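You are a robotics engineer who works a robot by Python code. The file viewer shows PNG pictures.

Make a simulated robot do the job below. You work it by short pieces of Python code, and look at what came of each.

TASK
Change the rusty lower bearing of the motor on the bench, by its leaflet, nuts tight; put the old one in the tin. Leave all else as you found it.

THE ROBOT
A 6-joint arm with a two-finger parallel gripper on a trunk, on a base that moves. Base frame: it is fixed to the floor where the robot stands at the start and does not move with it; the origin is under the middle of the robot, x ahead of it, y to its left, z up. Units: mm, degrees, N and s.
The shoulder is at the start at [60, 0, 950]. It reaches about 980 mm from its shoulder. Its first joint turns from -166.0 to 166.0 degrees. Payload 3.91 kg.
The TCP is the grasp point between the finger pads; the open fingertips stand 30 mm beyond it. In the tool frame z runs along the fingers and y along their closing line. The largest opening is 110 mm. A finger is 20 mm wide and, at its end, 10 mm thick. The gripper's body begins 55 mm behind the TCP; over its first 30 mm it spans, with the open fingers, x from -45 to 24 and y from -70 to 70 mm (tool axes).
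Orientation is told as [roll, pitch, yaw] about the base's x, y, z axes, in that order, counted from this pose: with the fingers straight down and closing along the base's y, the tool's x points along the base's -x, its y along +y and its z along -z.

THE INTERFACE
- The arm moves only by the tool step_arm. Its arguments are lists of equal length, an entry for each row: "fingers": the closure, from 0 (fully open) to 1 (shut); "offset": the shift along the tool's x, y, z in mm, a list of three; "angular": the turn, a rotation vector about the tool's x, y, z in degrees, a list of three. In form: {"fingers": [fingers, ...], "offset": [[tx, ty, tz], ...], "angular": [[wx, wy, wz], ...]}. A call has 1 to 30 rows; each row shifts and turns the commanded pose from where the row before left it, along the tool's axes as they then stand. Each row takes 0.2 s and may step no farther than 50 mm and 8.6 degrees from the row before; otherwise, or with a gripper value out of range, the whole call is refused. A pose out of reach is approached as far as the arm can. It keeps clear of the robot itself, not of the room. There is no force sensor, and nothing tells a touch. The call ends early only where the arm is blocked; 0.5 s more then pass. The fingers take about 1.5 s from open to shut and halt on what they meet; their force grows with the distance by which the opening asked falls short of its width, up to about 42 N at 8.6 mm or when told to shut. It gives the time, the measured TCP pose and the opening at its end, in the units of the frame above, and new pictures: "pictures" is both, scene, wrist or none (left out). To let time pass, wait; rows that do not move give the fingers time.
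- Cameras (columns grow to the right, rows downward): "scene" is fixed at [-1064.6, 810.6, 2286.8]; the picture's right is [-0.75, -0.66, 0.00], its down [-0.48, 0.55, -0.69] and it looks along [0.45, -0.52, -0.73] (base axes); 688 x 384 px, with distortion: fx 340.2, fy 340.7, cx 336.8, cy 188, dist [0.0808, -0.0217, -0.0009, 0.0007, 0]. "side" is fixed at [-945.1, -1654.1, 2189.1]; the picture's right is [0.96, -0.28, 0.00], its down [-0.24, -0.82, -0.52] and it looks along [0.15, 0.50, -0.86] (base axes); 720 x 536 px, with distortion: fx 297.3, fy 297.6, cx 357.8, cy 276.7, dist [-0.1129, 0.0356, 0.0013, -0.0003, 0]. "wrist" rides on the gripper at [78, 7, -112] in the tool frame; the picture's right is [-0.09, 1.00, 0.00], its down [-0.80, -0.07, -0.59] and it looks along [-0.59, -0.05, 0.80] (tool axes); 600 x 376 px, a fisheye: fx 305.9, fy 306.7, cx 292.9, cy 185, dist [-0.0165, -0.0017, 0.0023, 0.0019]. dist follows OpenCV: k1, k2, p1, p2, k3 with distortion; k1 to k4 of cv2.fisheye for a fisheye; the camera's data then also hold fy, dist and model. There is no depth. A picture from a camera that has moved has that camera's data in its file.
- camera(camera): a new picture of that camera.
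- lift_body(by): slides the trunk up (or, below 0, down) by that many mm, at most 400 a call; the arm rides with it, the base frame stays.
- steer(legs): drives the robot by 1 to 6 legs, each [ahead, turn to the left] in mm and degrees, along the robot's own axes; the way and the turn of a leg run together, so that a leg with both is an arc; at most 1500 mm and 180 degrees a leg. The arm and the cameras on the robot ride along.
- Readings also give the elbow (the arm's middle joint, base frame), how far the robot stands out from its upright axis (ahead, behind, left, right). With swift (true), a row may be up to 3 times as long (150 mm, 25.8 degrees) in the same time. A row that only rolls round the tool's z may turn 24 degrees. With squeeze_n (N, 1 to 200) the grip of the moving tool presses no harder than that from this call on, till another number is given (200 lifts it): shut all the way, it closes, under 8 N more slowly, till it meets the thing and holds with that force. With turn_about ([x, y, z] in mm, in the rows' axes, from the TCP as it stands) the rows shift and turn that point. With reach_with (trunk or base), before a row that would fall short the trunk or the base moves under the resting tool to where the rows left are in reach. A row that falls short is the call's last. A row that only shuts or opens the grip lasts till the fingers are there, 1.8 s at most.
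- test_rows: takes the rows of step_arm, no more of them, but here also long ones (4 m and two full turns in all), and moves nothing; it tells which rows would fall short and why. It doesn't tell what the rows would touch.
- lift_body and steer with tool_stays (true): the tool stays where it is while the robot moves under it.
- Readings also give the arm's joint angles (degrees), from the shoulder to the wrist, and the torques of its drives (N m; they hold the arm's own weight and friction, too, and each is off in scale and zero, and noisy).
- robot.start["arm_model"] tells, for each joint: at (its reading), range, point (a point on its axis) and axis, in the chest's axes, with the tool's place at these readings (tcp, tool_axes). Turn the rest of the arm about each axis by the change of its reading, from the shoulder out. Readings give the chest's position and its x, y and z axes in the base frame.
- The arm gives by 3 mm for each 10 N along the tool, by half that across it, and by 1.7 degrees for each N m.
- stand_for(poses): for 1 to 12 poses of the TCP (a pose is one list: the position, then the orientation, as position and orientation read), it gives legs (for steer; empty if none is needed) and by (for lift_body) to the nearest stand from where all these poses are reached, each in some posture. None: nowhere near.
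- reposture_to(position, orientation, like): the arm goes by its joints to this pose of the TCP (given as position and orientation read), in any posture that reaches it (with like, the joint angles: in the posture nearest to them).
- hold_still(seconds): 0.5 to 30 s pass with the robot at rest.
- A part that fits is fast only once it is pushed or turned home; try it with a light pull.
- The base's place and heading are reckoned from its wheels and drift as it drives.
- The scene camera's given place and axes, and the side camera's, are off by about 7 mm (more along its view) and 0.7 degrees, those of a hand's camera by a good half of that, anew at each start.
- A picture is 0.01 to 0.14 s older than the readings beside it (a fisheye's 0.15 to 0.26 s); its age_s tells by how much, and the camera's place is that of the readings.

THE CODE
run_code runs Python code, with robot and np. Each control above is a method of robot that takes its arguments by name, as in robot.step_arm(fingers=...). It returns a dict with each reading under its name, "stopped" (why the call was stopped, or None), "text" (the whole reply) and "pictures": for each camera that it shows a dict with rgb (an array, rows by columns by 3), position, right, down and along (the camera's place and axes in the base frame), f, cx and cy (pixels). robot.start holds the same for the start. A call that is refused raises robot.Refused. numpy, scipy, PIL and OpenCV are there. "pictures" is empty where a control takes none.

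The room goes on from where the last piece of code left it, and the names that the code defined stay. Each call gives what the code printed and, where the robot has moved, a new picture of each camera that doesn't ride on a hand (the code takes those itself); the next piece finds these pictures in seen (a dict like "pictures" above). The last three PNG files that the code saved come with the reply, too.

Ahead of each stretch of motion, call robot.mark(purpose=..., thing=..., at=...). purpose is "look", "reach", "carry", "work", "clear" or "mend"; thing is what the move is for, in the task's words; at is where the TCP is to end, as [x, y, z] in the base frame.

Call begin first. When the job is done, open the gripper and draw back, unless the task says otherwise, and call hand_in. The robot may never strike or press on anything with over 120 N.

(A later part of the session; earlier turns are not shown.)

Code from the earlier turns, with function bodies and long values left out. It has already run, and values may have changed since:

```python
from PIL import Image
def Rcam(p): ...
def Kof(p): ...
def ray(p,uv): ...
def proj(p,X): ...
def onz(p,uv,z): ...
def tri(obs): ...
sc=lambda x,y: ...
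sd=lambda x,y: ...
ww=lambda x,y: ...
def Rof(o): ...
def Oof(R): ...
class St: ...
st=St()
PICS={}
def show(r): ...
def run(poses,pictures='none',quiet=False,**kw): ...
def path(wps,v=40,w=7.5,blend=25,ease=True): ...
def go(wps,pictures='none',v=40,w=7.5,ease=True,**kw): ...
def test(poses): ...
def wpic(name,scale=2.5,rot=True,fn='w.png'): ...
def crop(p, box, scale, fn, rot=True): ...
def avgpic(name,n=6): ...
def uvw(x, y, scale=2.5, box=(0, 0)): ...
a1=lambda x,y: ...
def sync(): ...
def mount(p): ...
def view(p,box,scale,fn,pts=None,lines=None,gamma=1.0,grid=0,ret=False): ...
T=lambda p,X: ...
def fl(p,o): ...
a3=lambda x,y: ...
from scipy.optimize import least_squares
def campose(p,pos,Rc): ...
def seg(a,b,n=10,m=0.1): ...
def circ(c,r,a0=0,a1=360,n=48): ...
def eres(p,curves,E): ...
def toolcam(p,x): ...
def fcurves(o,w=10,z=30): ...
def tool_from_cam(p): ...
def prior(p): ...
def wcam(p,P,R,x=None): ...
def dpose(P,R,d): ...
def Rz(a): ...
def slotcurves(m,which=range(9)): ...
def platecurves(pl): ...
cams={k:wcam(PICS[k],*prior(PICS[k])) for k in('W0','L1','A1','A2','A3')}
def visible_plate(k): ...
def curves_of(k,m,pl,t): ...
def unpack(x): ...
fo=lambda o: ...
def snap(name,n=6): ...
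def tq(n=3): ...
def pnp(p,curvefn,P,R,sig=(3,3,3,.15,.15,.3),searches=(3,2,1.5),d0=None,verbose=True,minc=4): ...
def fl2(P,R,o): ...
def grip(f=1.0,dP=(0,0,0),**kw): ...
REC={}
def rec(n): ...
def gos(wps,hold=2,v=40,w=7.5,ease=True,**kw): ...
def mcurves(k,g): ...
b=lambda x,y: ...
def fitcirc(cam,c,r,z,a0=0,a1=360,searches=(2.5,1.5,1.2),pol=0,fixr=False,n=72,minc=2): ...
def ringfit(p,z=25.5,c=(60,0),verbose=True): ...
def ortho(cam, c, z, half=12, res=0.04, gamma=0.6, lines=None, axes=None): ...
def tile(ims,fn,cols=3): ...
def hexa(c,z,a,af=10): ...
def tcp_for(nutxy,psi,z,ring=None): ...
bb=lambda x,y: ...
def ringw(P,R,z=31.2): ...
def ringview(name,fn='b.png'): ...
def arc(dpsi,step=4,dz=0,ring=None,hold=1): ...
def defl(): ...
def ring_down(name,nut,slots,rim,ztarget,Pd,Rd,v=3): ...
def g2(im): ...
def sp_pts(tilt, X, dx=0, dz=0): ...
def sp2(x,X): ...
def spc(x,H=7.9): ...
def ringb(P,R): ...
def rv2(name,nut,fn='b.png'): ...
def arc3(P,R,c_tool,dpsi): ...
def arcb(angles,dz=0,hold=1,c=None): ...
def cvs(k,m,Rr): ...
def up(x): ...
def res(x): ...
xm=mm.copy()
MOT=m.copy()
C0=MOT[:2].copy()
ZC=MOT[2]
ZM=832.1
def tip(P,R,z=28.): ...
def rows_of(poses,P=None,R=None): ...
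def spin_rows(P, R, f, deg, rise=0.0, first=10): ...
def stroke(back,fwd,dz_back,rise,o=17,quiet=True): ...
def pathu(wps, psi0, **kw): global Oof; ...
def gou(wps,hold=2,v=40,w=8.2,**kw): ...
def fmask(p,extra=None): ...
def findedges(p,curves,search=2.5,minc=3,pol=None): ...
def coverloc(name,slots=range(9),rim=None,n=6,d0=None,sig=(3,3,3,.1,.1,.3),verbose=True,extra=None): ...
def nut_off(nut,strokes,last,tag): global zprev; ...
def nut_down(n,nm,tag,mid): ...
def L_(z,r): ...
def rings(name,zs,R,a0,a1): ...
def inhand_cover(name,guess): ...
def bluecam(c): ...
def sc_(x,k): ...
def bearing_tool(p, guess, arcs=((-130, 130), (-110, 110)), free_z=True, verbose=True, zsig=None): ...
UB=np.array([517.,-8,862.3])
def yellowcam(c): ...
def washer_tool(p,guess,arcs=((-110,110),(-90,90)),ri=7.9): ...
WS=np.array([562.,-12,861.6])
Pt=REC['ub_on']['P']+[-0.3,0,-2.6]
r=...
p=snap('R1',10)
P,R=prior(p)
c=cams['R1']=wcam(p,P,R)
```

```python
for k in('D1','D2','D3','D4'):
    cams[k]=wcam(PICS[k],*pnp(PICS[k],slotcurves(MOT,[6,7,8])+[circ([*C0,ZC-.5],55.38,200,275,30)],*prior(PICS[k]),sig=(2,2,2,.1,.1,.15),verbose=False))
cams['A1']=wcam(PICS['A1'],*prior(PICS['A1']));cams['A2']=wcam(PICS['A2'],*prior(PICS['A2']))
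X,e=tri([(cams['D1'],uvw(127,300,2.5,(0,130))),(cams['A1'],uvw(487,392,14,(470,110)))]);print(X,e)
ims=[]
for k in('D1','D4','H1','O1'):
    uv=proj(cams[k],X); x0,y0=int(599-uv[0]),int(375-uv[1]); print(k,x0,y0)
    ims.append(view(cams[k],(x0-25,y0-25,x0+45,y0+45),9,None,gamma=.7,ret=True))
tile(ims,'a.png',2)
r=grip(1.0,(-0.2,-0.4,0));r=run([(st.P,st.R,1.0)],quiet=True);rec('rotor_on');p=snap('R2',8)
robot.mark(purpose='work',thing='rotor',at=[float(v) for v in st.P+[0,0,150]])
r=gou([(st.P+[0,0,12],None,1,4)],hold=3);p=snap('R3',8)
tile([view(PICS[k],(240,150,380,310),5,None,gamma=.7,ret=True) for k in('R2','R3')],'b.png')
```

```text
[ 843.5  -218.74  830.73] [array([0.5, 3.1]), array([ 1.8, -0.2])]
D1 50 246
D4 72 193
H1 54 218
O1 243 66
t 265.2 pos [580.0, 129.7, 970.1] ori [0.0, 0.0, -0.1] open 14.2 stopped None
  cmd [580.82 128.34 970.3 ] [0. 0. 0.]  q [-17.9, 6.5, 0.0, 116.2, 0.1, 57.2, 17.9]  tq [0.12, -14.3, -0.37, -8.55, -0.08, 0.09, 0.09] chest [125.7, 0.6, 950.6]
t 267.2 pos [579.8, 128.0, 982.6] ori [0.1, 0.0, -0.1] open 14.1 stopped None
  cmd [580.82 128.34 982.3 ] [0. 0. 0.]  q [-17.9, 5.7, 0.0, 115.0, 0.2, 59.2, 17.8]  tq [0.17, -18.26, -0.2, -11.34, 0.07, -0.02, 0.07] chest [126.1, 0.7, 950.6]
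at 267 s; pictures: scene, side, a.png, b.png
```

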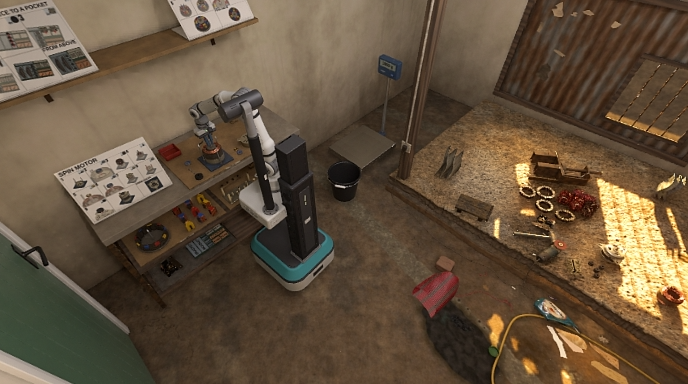

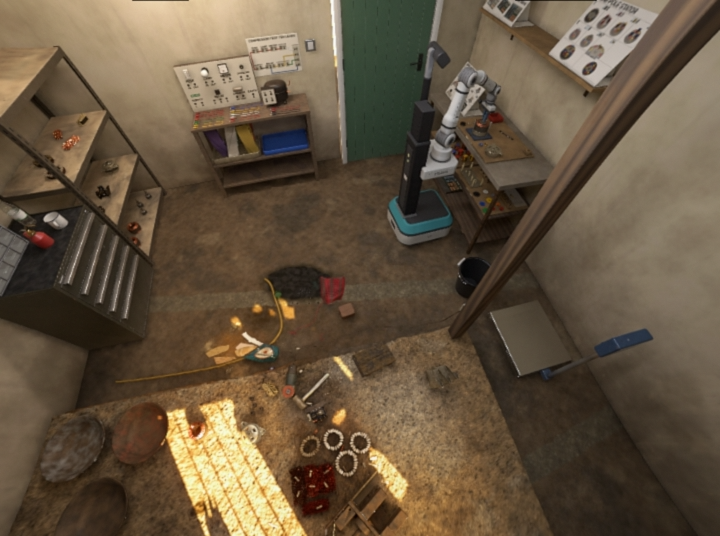

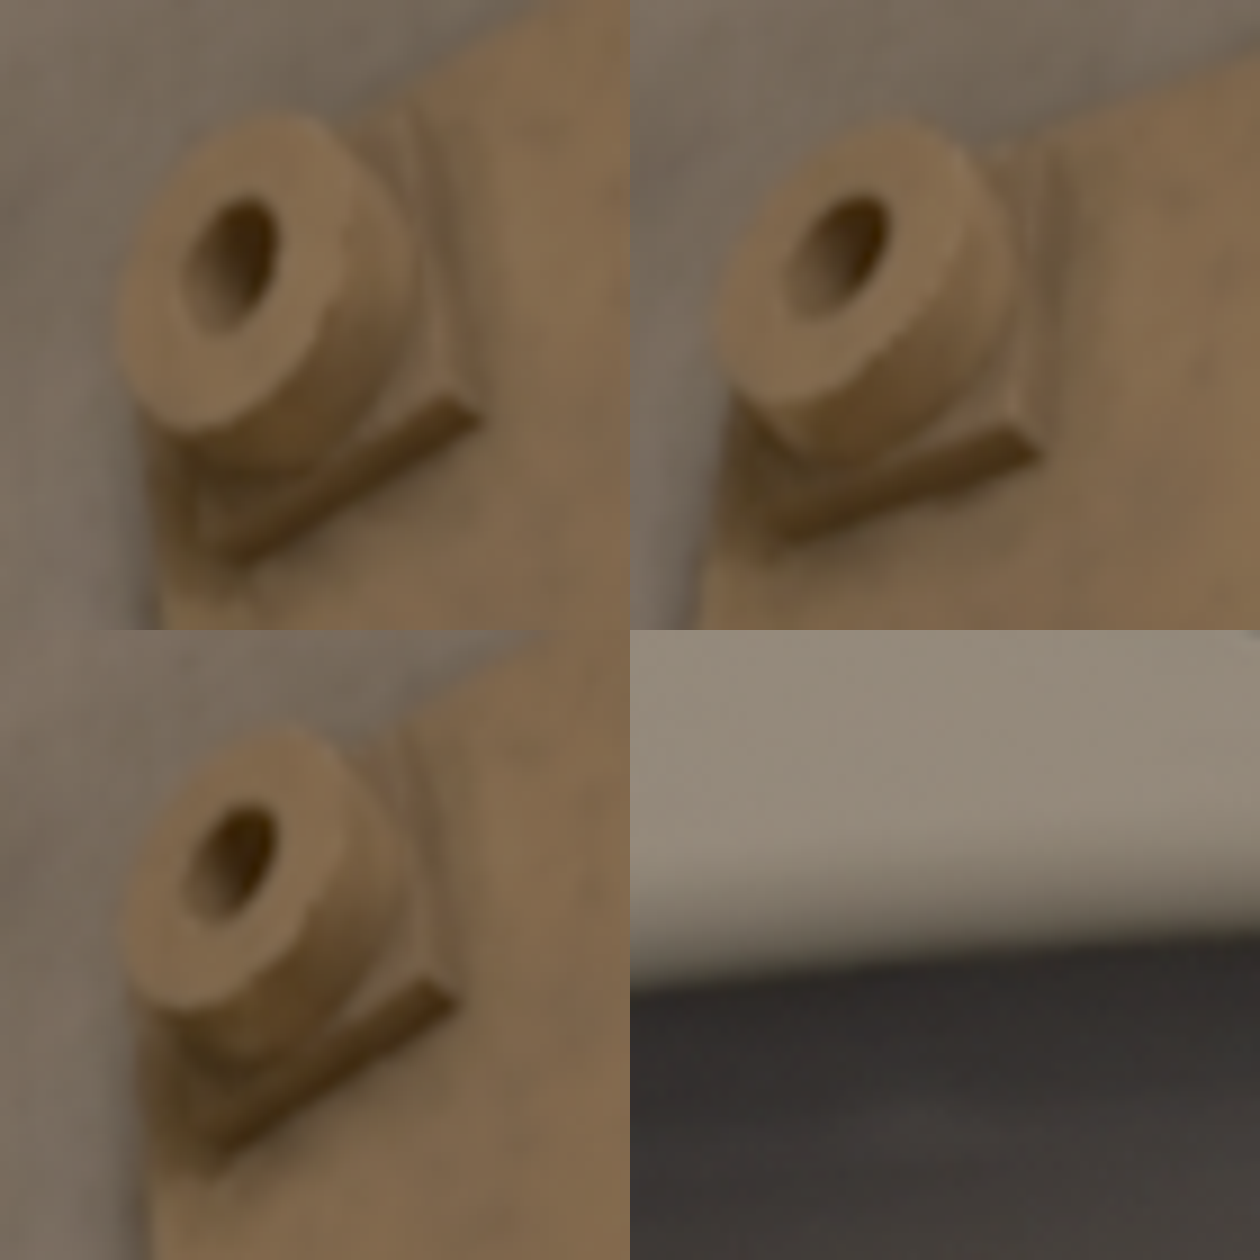

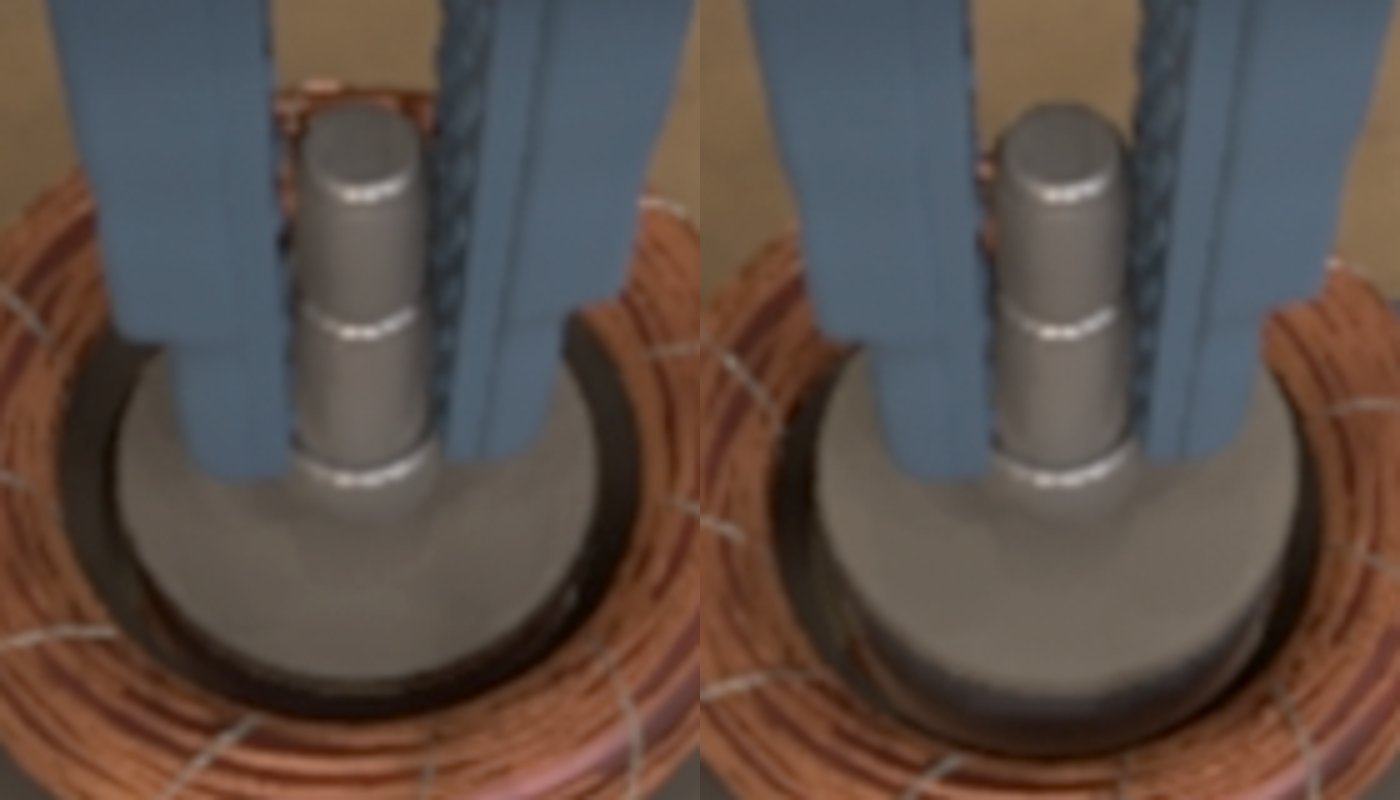

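```python
def standcurves(x,part='D'):
    cx,cy,zt,rh,ro,th,a,zb=x; R=Rz(th); c=np.array([cx,cy,0.])
    q=lambda sx,sy,z:c+R@[sx*a,sy*a,0]+[0,0,z]
    return [circ([cx,cy,zt],rh,0,360,30),circ([cx,cy,zt],ro,-110,40,20),circ([cx,cy,zt],ro,60,130,10),seg(q(-1,1,ZM),q(1,1,ZM),12),seg(q(-1,1,zb),q(1,1,zb),12),seg(q(-1,1,zb),q(-1,1,ZM),4,.25)]
u=lambda x,y:uvw(x,y,9,(25,221))
cd=cams['D1']
A=onz(cd,u(484,418),ZM);B=onz(cd,u(235,572),ZM);Cc_=onz(cd,u(435,115),ZM);print(A,B,Cc_,np.linalg.norm(A-B))
d=(B-A)[:2];th=np.degrees(np.arctan2(d[1],d[0]));a=np.linalg.norm(d)/2;cen=(A+B)[:2]/2+np.array([d[1],-d[0]])/2;print(th,cen)
for z in(860,865,870,875):print(z,onz(cd,u(230,265),z))
```

```text
[ 802.42 -158.77  832.1 ] [ 853.52 -161.87  832.1 ] [ 798.67 -212.27  832.1 ] 51.19065391630808
-3.481770742891511 [ 826.41 -185.87]
860 [ 823.58 -182.26  860.  ]
865 [ 820.02 -176.97  865.  ]
870 [ 816.47 -171.68  870.  ]
875 [ 812.92 -166.39  875.  ]
at 267 s; pictures: none, as the robot has not moved
```

```python
r=gou([(st.P+[0,0,50],None,1,12),(st.P+[0,0,132],None,1,18)],hold=2)
p=snap('R4',8)
s=robot.camera(camera='scene')['pictures']['scene'];d=robot.camera(camera='side')['pictures']['side']
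tile([Image.fromarray(s['rgb'][100:170,172:242]).resize((700,700),Image.BICUBIC),Image.fromarray(d['rgb'][80:140,455:515]).resize((700,700),Image.BICUBIC)],'a.png')
view(p,(200,150,420,376),4.5,'b.png',gamma=.7)
```

```text
t 269.7 pos [580.5, 128.2, 1114.9] ori [0.1, 0.0, -0.1] open 14.1 stopped None
  cmd [ 580.82  128.34 1114.3 ] [0. 0. 0.]  q [-17.9, 0.9, 0.0, 99.5, 0.1, 79.5, 17.9]  tq [0.12, -17.07, -0.27, -12.27, 0.03, -0.05, 0.03] chest [126.1, 0.7, 950.6]
at 270 s; pictures: scene, side, a.png, b.png
```

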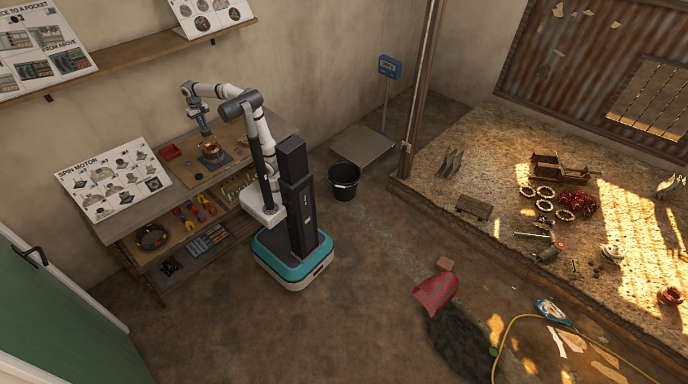

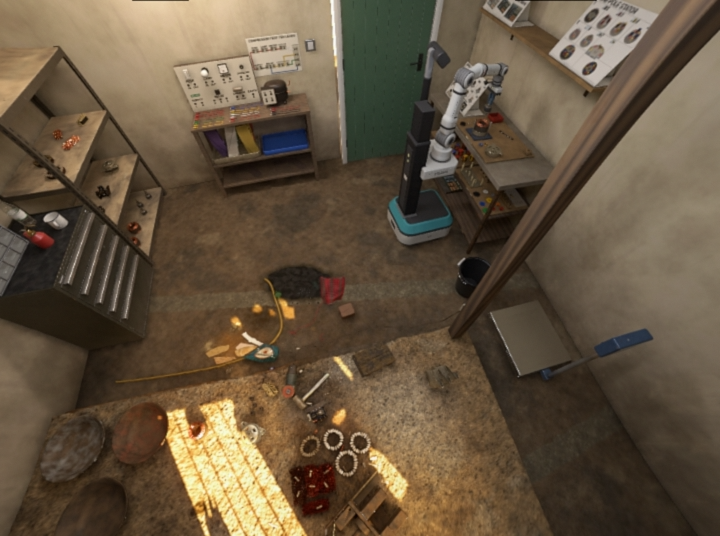

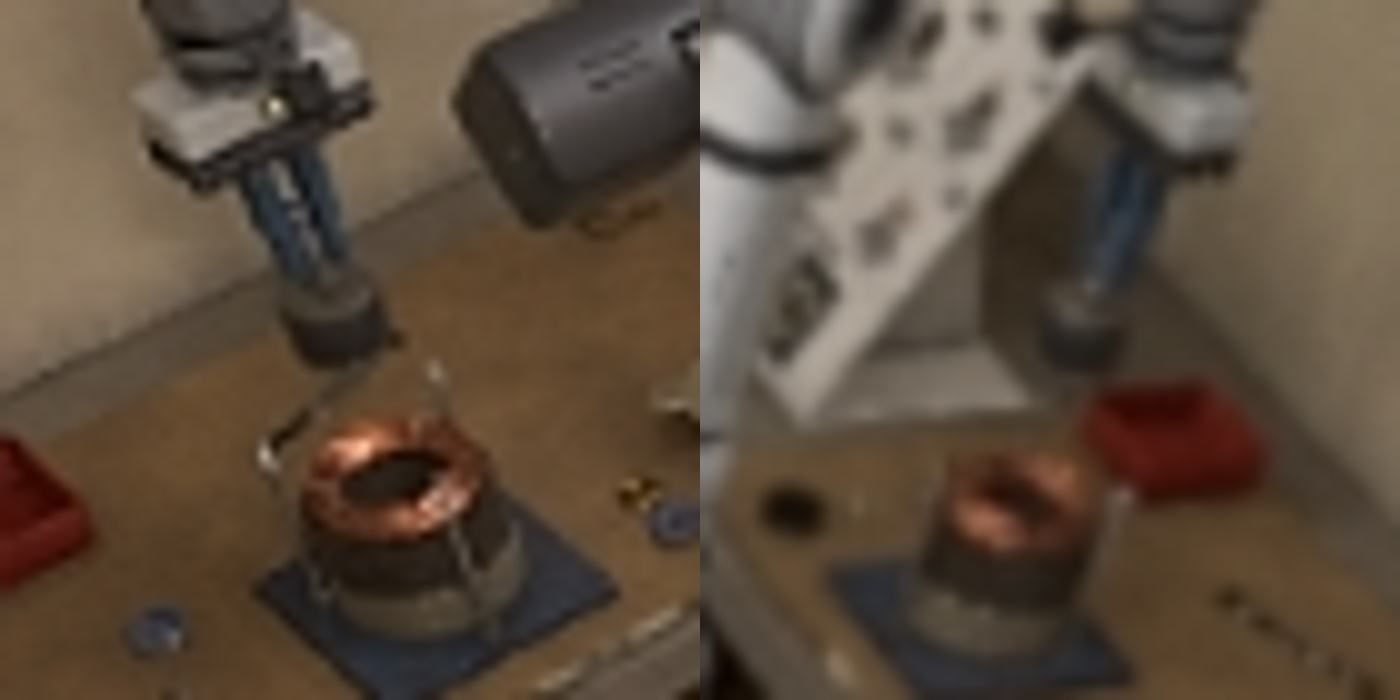

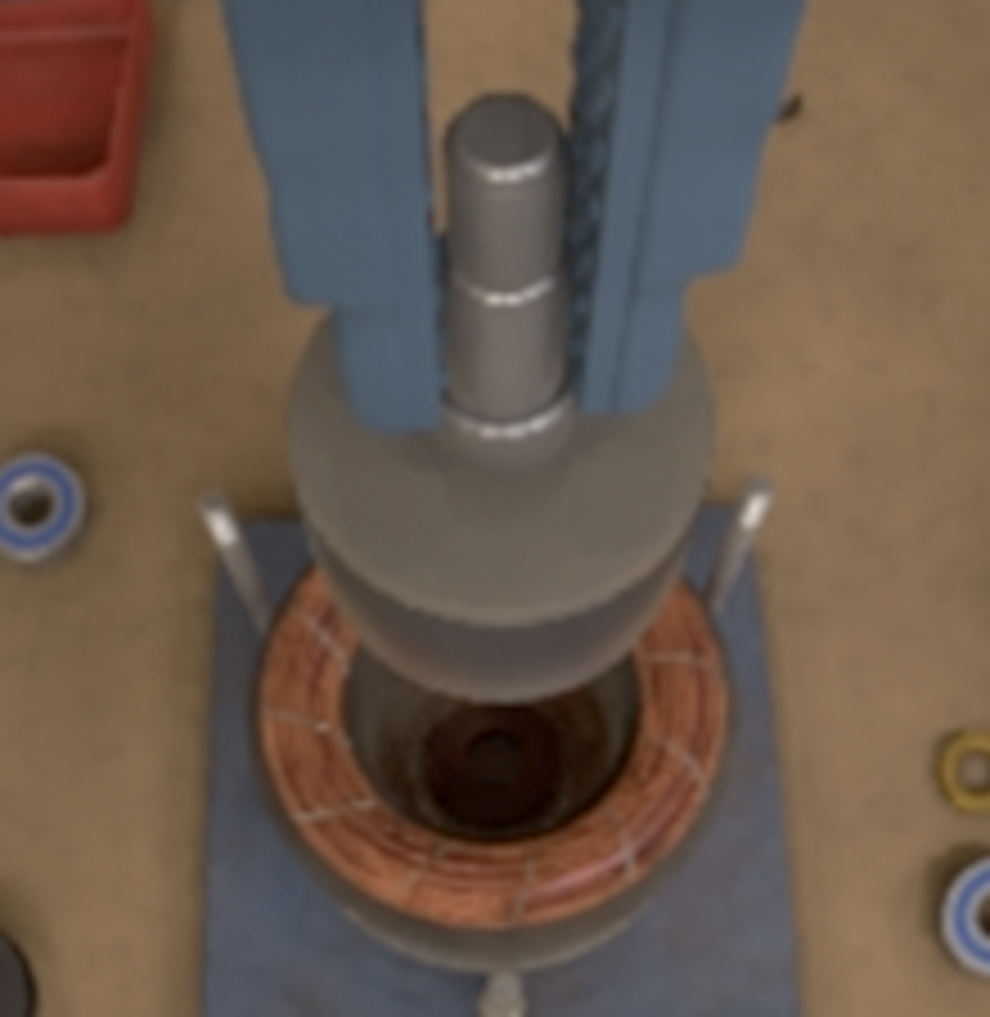

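```python
robot.mark(purpose='carry',thing='rotor',at=[827,-186,965])
r=gou([([700,10,1100],None,1,30),([815,-112,1010],None,1,28)],hold=3)
p=snap('R5',12);P,R=prior(p);c=cams['R5']=wcam(p,P,R);print(P)
xs=np.array([826.4,-185.9,857.5,8.5,22.5,-3.5,25.6,840])
view(c,(240,150,500,330),5,'b.png',gamma=.7,lines=standcurves(xs))
```

```text
t 274.0 pos [814.4, -111.7, 1010.2] ori [0.1, 0.0, -0.1] open 14.1 stopped None
  cmd [ 815. -112. 1010.] [0. 0. 0.]  q [10.1, 36.5, 0.0, 64.5, 0.2, 79.0, -10.1]  tq [0.59, -34.26, -0.26, -12.54, 0.06, -0.08, 0.02] chest [126.7, -0.1, 949.2]
[ 814.39 -112.45 1009.96]
at 274 s; pictures: scene, side, b.png
```

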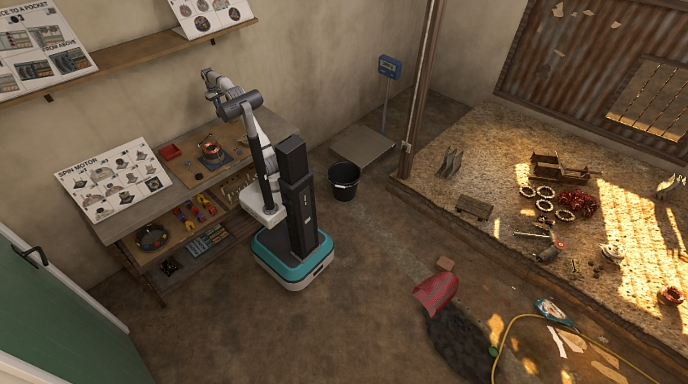

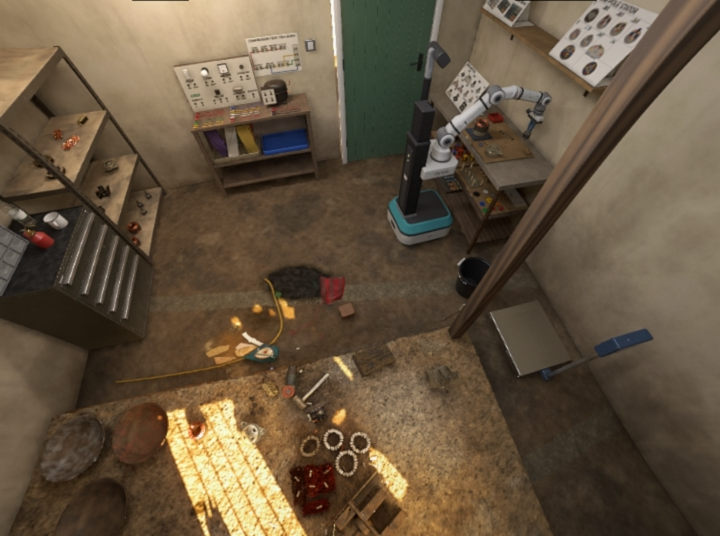

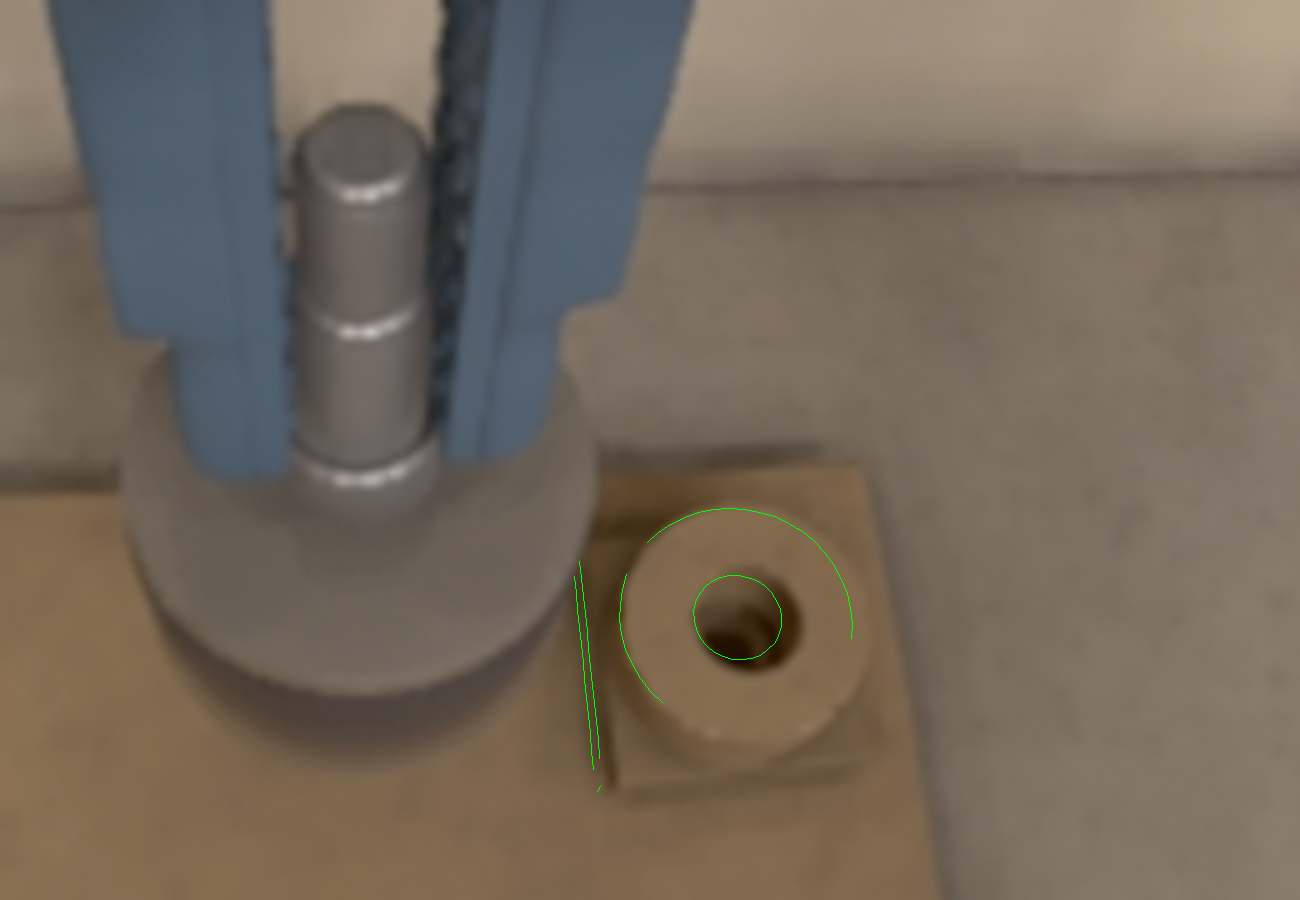

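```python
h5=uvw(748,618,5,(240,150))
X,e=tri([(c,h5),(cams['D1'],u(230,265)),(cams['H1'],uvw(230,862-630,9,(29,193))),(cams['D4'],uvw(835-630,257,9,(47,168)))]);print(X,e)
for z in(852,857,862): print(z,onz(c,h5,z))
print('base corner',onz(c,uvw(614,791,5,(240,150)),ZM),onz(c,uvw(862,766,5,(240,150)),ZM+8),onz(c,uvw(620,786,5,(240,150)),ZM+8))
def rotor_tool(p,guess=(0,-.3,47,27.3)):
    tc=toolcam(p,xm);tc.pop('mask',None)
    cf=lambda x:[circ(x[:3],x[3],-100,100,40)]
    x=np.array(guess,float)
    for sr in(3,2,1.2):
        E=findedges(tc,cf(x),search=sr,minc=2)
        f=least_squares(lambda x:np.r_[eres(tc,cf(x),E)/.3,(x[2]-guess[2])/.05],x,loss='soft_l1');x=f.x
    print('rotor top in tool',x,round(np.std(f.fun)*.3,2));return x
for k in('R1','R2','R3','R4','R5'): xr=rotor_tool(PICS[k])
tc=toolcam(PICS['R4'],xm)
view(tc,(250,200,380,320),8,'b.png',gamma=.7,lines=[circ(xr[:3],xr[3]),circ([xr[0],xr[1],87],xr[3],-70,70),circ([xr[0],xr[1],92],xr[3],-70,70)])
```

```text
[ 827.39 -188.2   855.23] [array([0.4, 0.6]), array([0.3, 0.4]), array([-0.4, -0. ]), array([-0.2, -0. ])]
852 [ 827.82 -189.54  852.  ]
857 [ 826.11 -187.94  857.  ]
862 [ 824.41 -186.34  862.  ]
base corner [ 802.58 -162.38  832.1 ] [ 797.76 -210.06  840.1 ] [ 801.55 -162.03  840.1 ]
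rotor top in tool [-0.94 -0.91 47.   27.68] 0.15
rotor top in tool [-1.35 -0.42 47.   27.65] 0.18
rotor top in tool [ 0.43 -0.36 47.   27.5 ] 0.44
rotor top in tool [ 0.54 -0.24 47.   27.48] 0.37
rotor top in tool [ 0.72 -0.25 47.   27.32] 0.36
at 274 s; pictures: b.png
```

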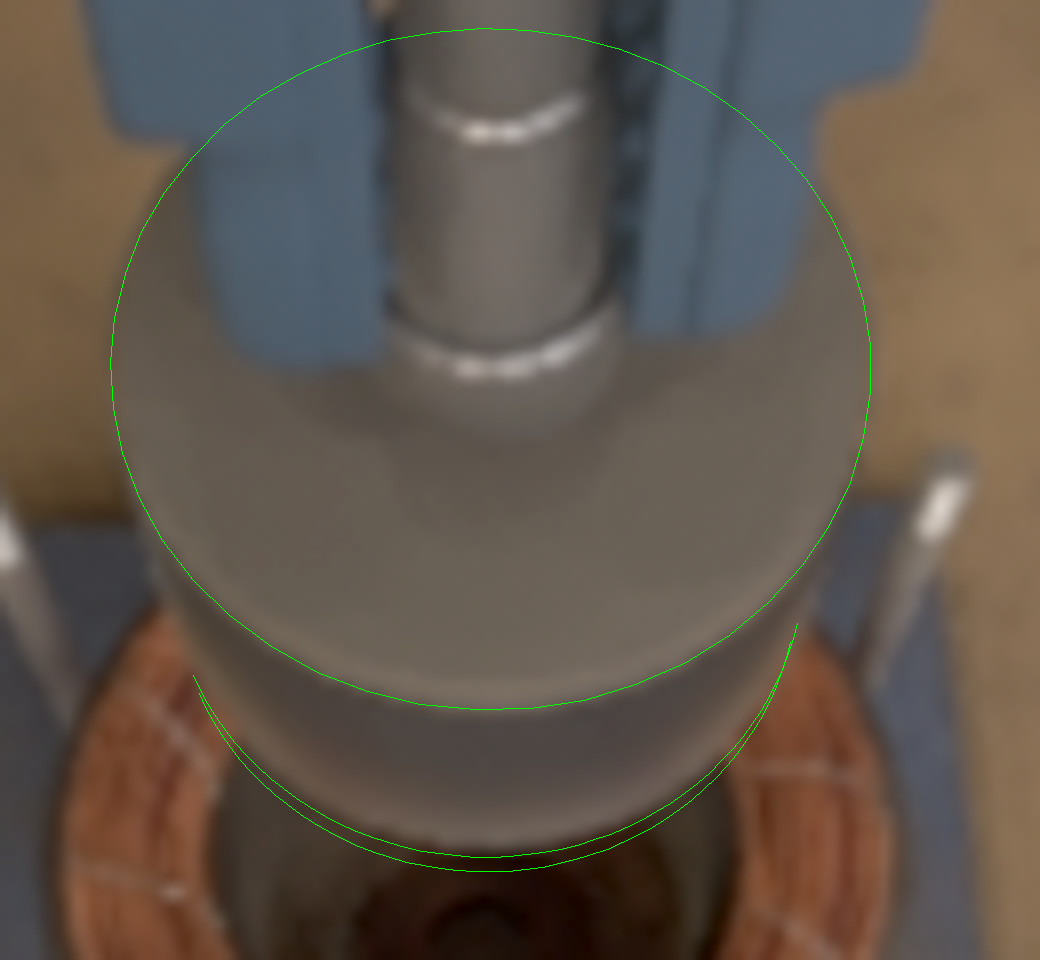

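```python
RSX=np.array([827.7,-188.0])
r=gou([(np.r_[RSX,997],None,1,22),(np.r_[RSX,969],None,1,8)],hold=1)
z=969
while z>948:
    dzz=r['position'][2]-st.P[2]
    if r['joint torques'][3]>-10.6 or dzz>2.0: break
    z-=4; r=run([(np.r_[RSX,z+2],st.R,1.),(np.r_[RSX,z],st.R,1.)])
p=snap('R6',8);view(p,(220,150,420,340),5,'b.png',gamma=.7)
```

```text
t 276.0 pos [827.6, -189.5, 968.4] ori [0.1, 0.0, -0.1] open 14.1 stopped None
  cmd [ 827.7 -188.   969. ] [0. 0. 0.]  q [16.4, 42.7, 0.0, 59.8, 0.2, 77.5, -16.4]  tq [0.44, -36.16, -0.2, -12.62, 0.04, 0.08, 0.06] chest [126.7, -0.2, 949.2]
t 276.8 pos [826.4, -186.8, 964.6] ori [0.1, 0.0, -0.1] open 14.1 stopped None
  cmd [ 827.7 -188.   965. ] [0. 0. 0.]  q [16.4, 42.7, 0.0, 60.4, 0.2, 76.9, -16.3]  tq [0.39, -36.2, 0.06, -12.52, 0.04, -0.03, 0.05] chest [126.6, -0.2, 949.2]
t 277.5 pos [825.9, -186.8, 962.5] ori [0.1, 0.1, -0.1] open 14.1 stopped None
  cmd [ 827.7 -188.   961. ] [0. 0. 0.]  q [16.4, 42.9, 0.0, 60.6, 0.2, 76.5, -16.4]  tq [0.74, -35.67, -0.07, -12.86, 0.04, -0.06, 0.0] chest [126.6, -0.1, 949.2]
t 278.3 pos [826.6, -188.1, 955.5] ori [0.4, 0.2, -0.2] open 14.1 stopped None
  cmd [ 827.7 -188.   957. ] [0. 0. 0.]  q [16.4, 43.1, 0.0, 61.0, 0.3, 76.0, -16.5]  tq [1.54, -37.13, -0.44, -12.62, -0.3, -0.35, 0.0] chest [126.6, -0.1, 949.2]
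t 279.2 pos [825.9, -187.8, 953.7] ori [0.4, -0.1, -0.2] open 14.1 stopped None
  cmd [ 827.7 -188.   953. ] [0. 0. 0.]  q [16.4, 43.0, 0.0, 61.7, 0.4, 75.3, -16.5]  tq [2.01, -35.88, -0.42, -12.9, -0.38, -0.01, 0.02] chest [126.6, -0.1, 949.2]
t 279.9 pos [826.2, -186.8, 949.1] ori [0.3, 0.0, -0.1] open 14.1 stopped None
  cmd [ 827.7 -188.   949. ] [0. 0. 0.]  q [16.4, 43.2, 0.0, 62.1, 0.3, 74.8, -16.4]  tq [1.22, -35.66, -0.03, -12.85, -0.21, 0.0, 0.05] chest [126.5, -0.1, 949.2]
t 280.6 pos [827.6, -188.0, 946.0] ori [0.5, 0.0, -0.1] open 14.1 stopped None
  cmd [ 827.7 -188.   945. ] [0. 0. 0.]  q [16.4, 43.5, 0.0, 62.1, 0.5, 74.6, -16.5]  tq [1.52, -35.82, -0.29, -12.85, -0.51, -0.1, 0.07] chest [126.6, -0.1, 949.2]
at 281 s; pictures: scene, side, b.png
```

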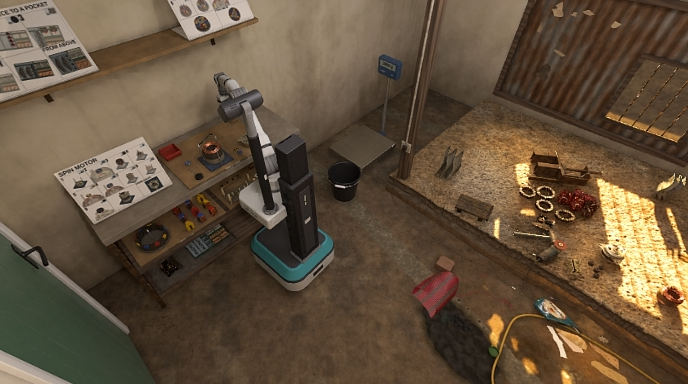

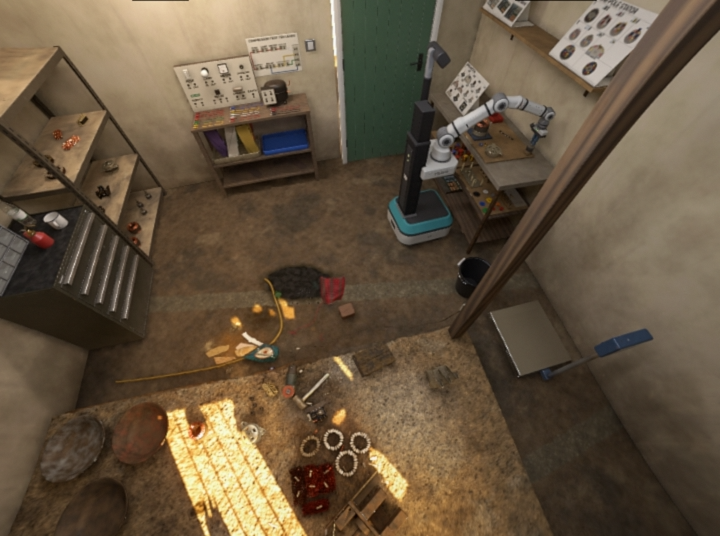

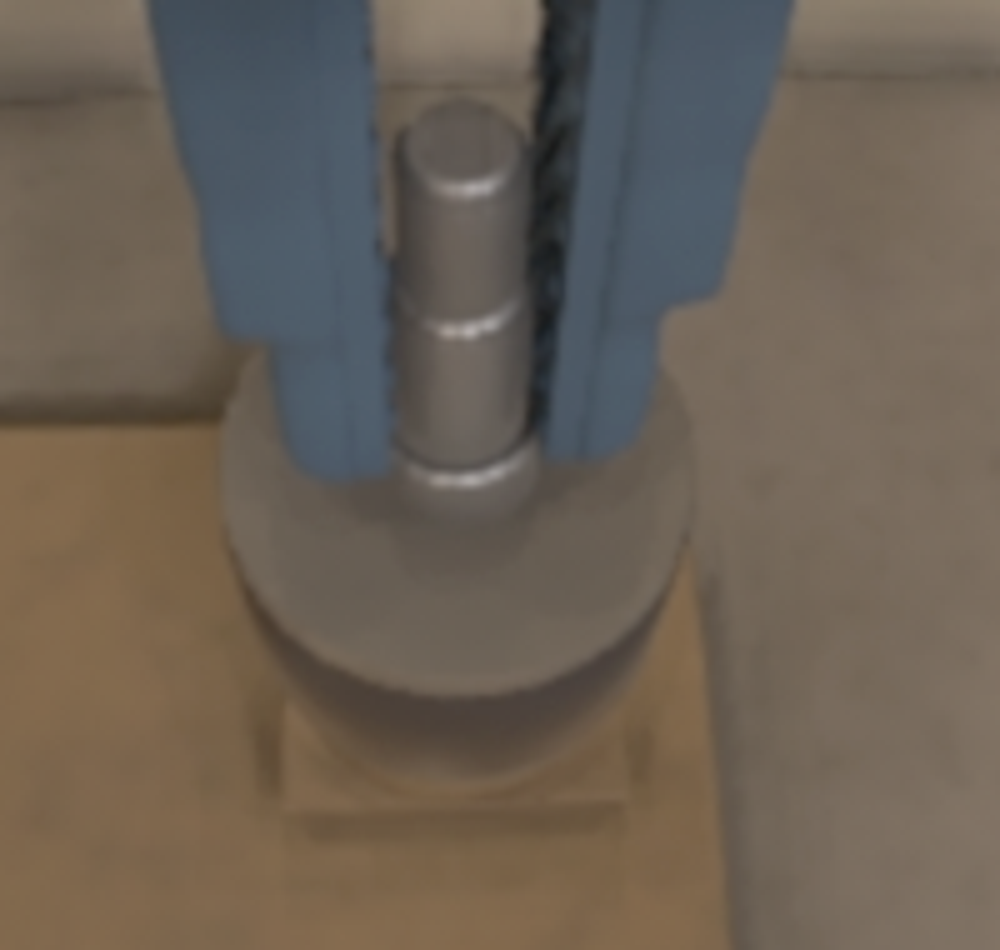

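```python
RSX=RSX+[0,0.3]
while z>930:
    z-=3; r=run([(np.r_[RSX,z+1.5],st.R,1.),(np.r_[RSX,z],st.R,1.)])
    if r['joint torques'][3]>-11.2: break
p=snap('R7',8);view(p,(220,150,420,340),5,'b.png',gamma=.7)
```

```text
t 281.1 pos [827.1, -187.6, 946.0] ori [0.4, -0.2, -0.1] open 14.1 stopped None
  cmd [ 827.7 -187.7  942. ] [0. 0. 0.]  q [16.4, 43.2, 0.0, 62.6, 0.4, 74.0, -16.4]  tq [2.31, -30.18, -0.5, -9.64, -0.52, 0.21, 0.0] chest [126.2, 0.1, 949.3]
at 281 s; pictures: scene, side, b.png
```

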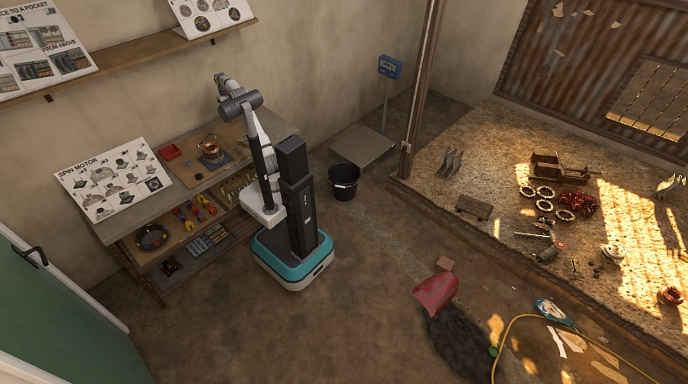

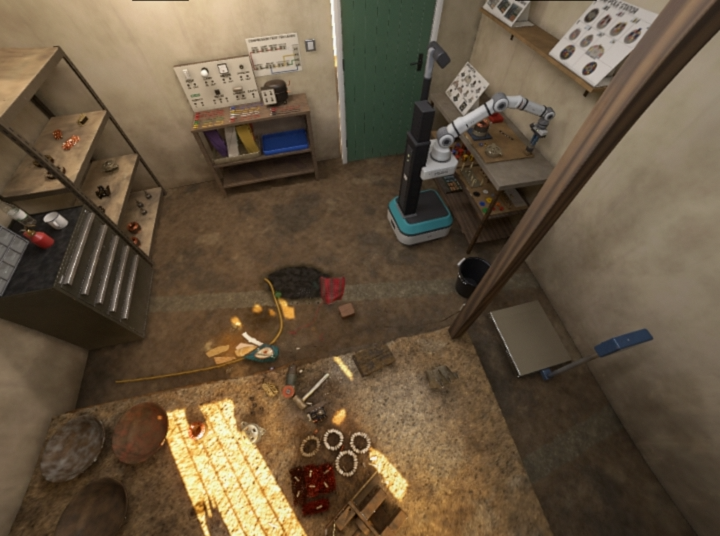

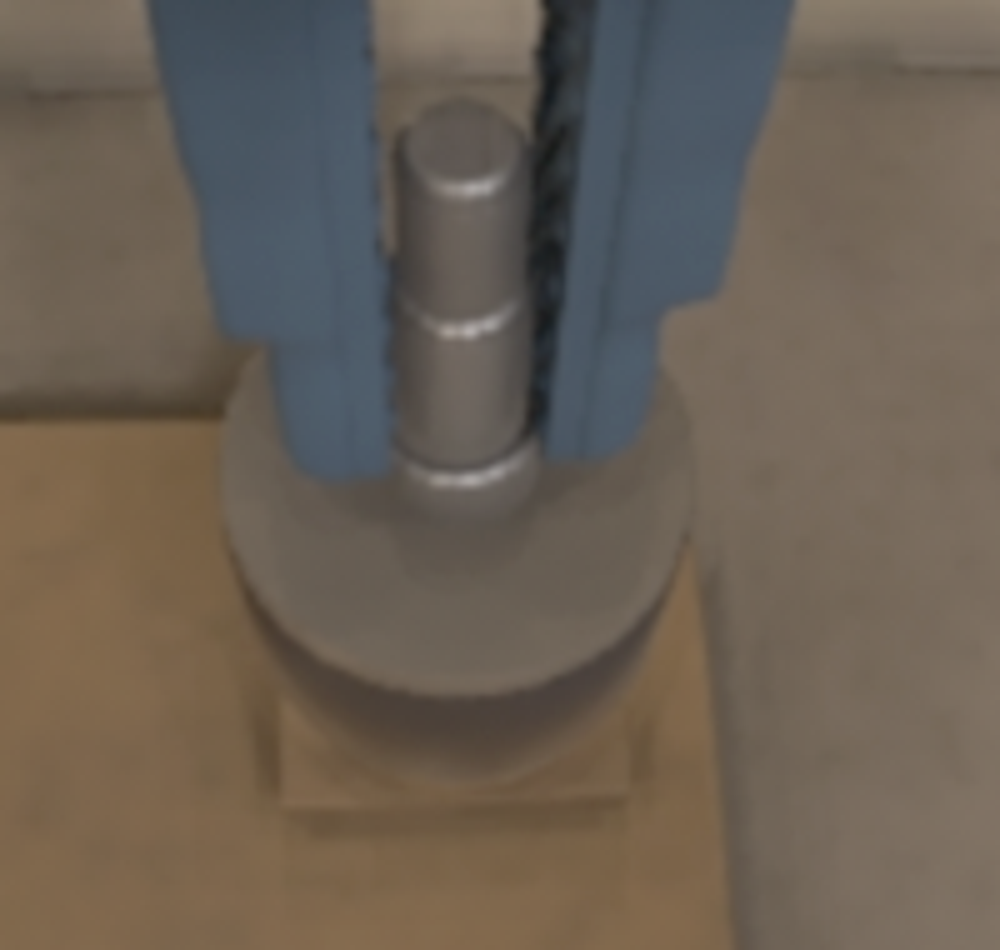

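```python
rec('rotor_down')
robot.mark(purpose='clear',thing='rotor',at=[float(v) for v in st.P+[0,0,60]])
r=run([(st.P,st.R,fo(19)),(st.P+[0,0,3],st.R,fo(30)),(st.P+[0,0,3],st.R,fo(30)),(st.P+[0,0,3],st.R,fo(30))]);rec('rotor_rel')
p=snap('R8',8);view(p,(220,150,420,340),5,'b.png',gamma=.7);xr=rotor_tool(p)
```

```text
t 283.0 pos [826.6, -186.6, 945.0] ori [0.1, 0.0, -0.1] open 29.9 stopped None
  cmd [ 827.7 -187.7  945. ] [0. 0. 0.]  q [16.3, 43.4, 0.0, 62.3, 0.1, 74.3, -16.3]  tq [0.15, -29.57, -0.21, -9.64, 0.03, -0.03, 0.03] chest [125.0, -0.1, 949.8]
rotor top in tool [ 0.73  0.43 47.   27.58] 0.36
at 283 s; pictures: scene, side, b.png
```

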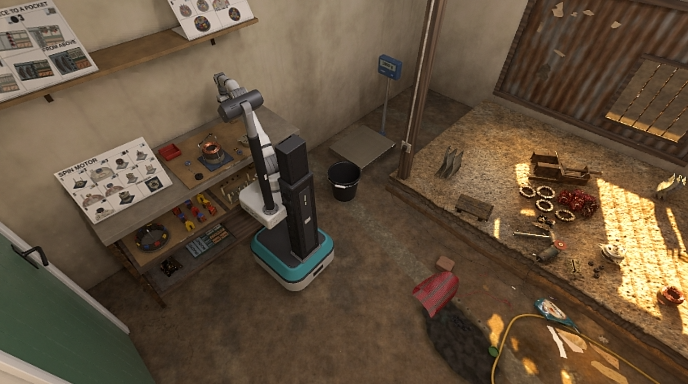

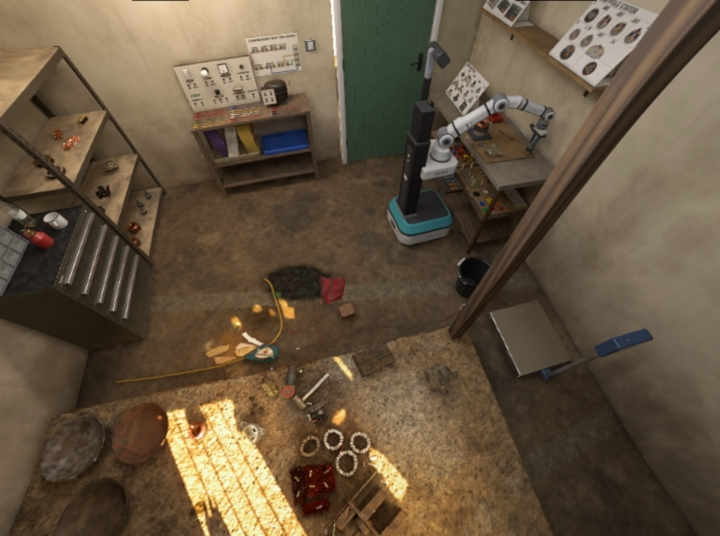

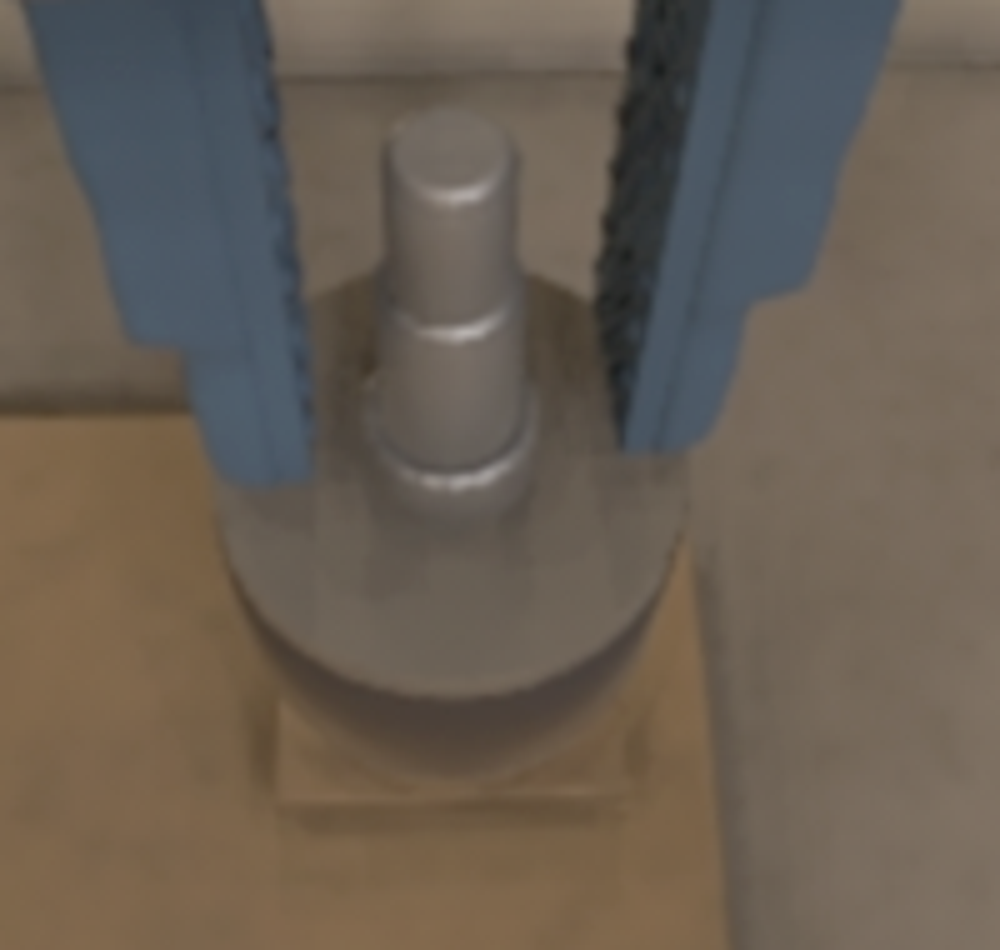

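```python
import inspect
print(st.P, Oof(st.R), st.f)
print(list(PICS.keys()))
print(list(REC.keys()))
print(list(cams.keys()))
```

```text
[ 827.7 -187.7  945. ] [0. 0. 0.] 0.7272727272727273
['W0', 'L1', 'A1', 'A2', 'A3', 'B1', 'B2', 'B3', 'B4', 'B5', 'B6', 'C1', 'C2', 'D1', 'D2', 'D3', 'D4', 'D5', 'E1', 'E2', 'E3', 'E4', 'F1', 'F2', 'F3', 'F4', 'F5', 'F6', 'F7', 'F8', 'F9', 'F10', 'G1', 'G2', 'H1', 'H2', 'H3', 'H4', 'H5', 'H6', 'H7', 'I1', 'I2', 'J1', 'J2', 'J3', 'K1', 'K2', 'M1', 'M2', 'M3', 'N1', 'N2', 'O1', 'O2', 'O3', 'O4', 'O5', 'O6', 'O7', 'O8', 'O9', 'O10', 'O11', 'O12', 'P1', 'P2', 'P3', 'P4', 'P5', 'Q1', 'Q2', 'Q3', 'Q4', 'Q5', 'R1', 'R2', 'R3', 'R4', 'R5', 'R6', 'R7', 'R8']
['pulley_on', 'pulley_down', 'pulley_rel', 'spanner_home', 'F4', 'spanner_rel', 'nutR_free', 'nutL_free', 'nutF_free', 'cover_on', 'cover_lift0', 'cover_off_studs', 'cover_down', 'cover_rel', 'ub_on', 'ub_down', 'w_on', 'w_down', 'rotor_on', 'rotor_down', 'rotor_rel']
['W0', 'L1', 'A1', 'A2', 'A3', 'B1', 'B2', 'B3', 'B4', 'C1', 'D1', 'D2', 'D3', 'D4', 'E1', 'E2', 'E3', 'F1', 'F2', 'F3', 'F5', 'F6', 'F7', 'F8', 'F9', 'H1', 'H2', 'H3', 'H4', 'H5', 'H6', 'H7', 'J1', 'J2', 'J3', 'M1', 'M2', 'M3', 'O1', 'O2', 'O3', 'O4', 'O5', 'O6', 'O7', 'O8', 'P1', 'P2', 'Q1', 'R1', 'R5']
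at 283 s; pictures: none, as the robot has not moved
```

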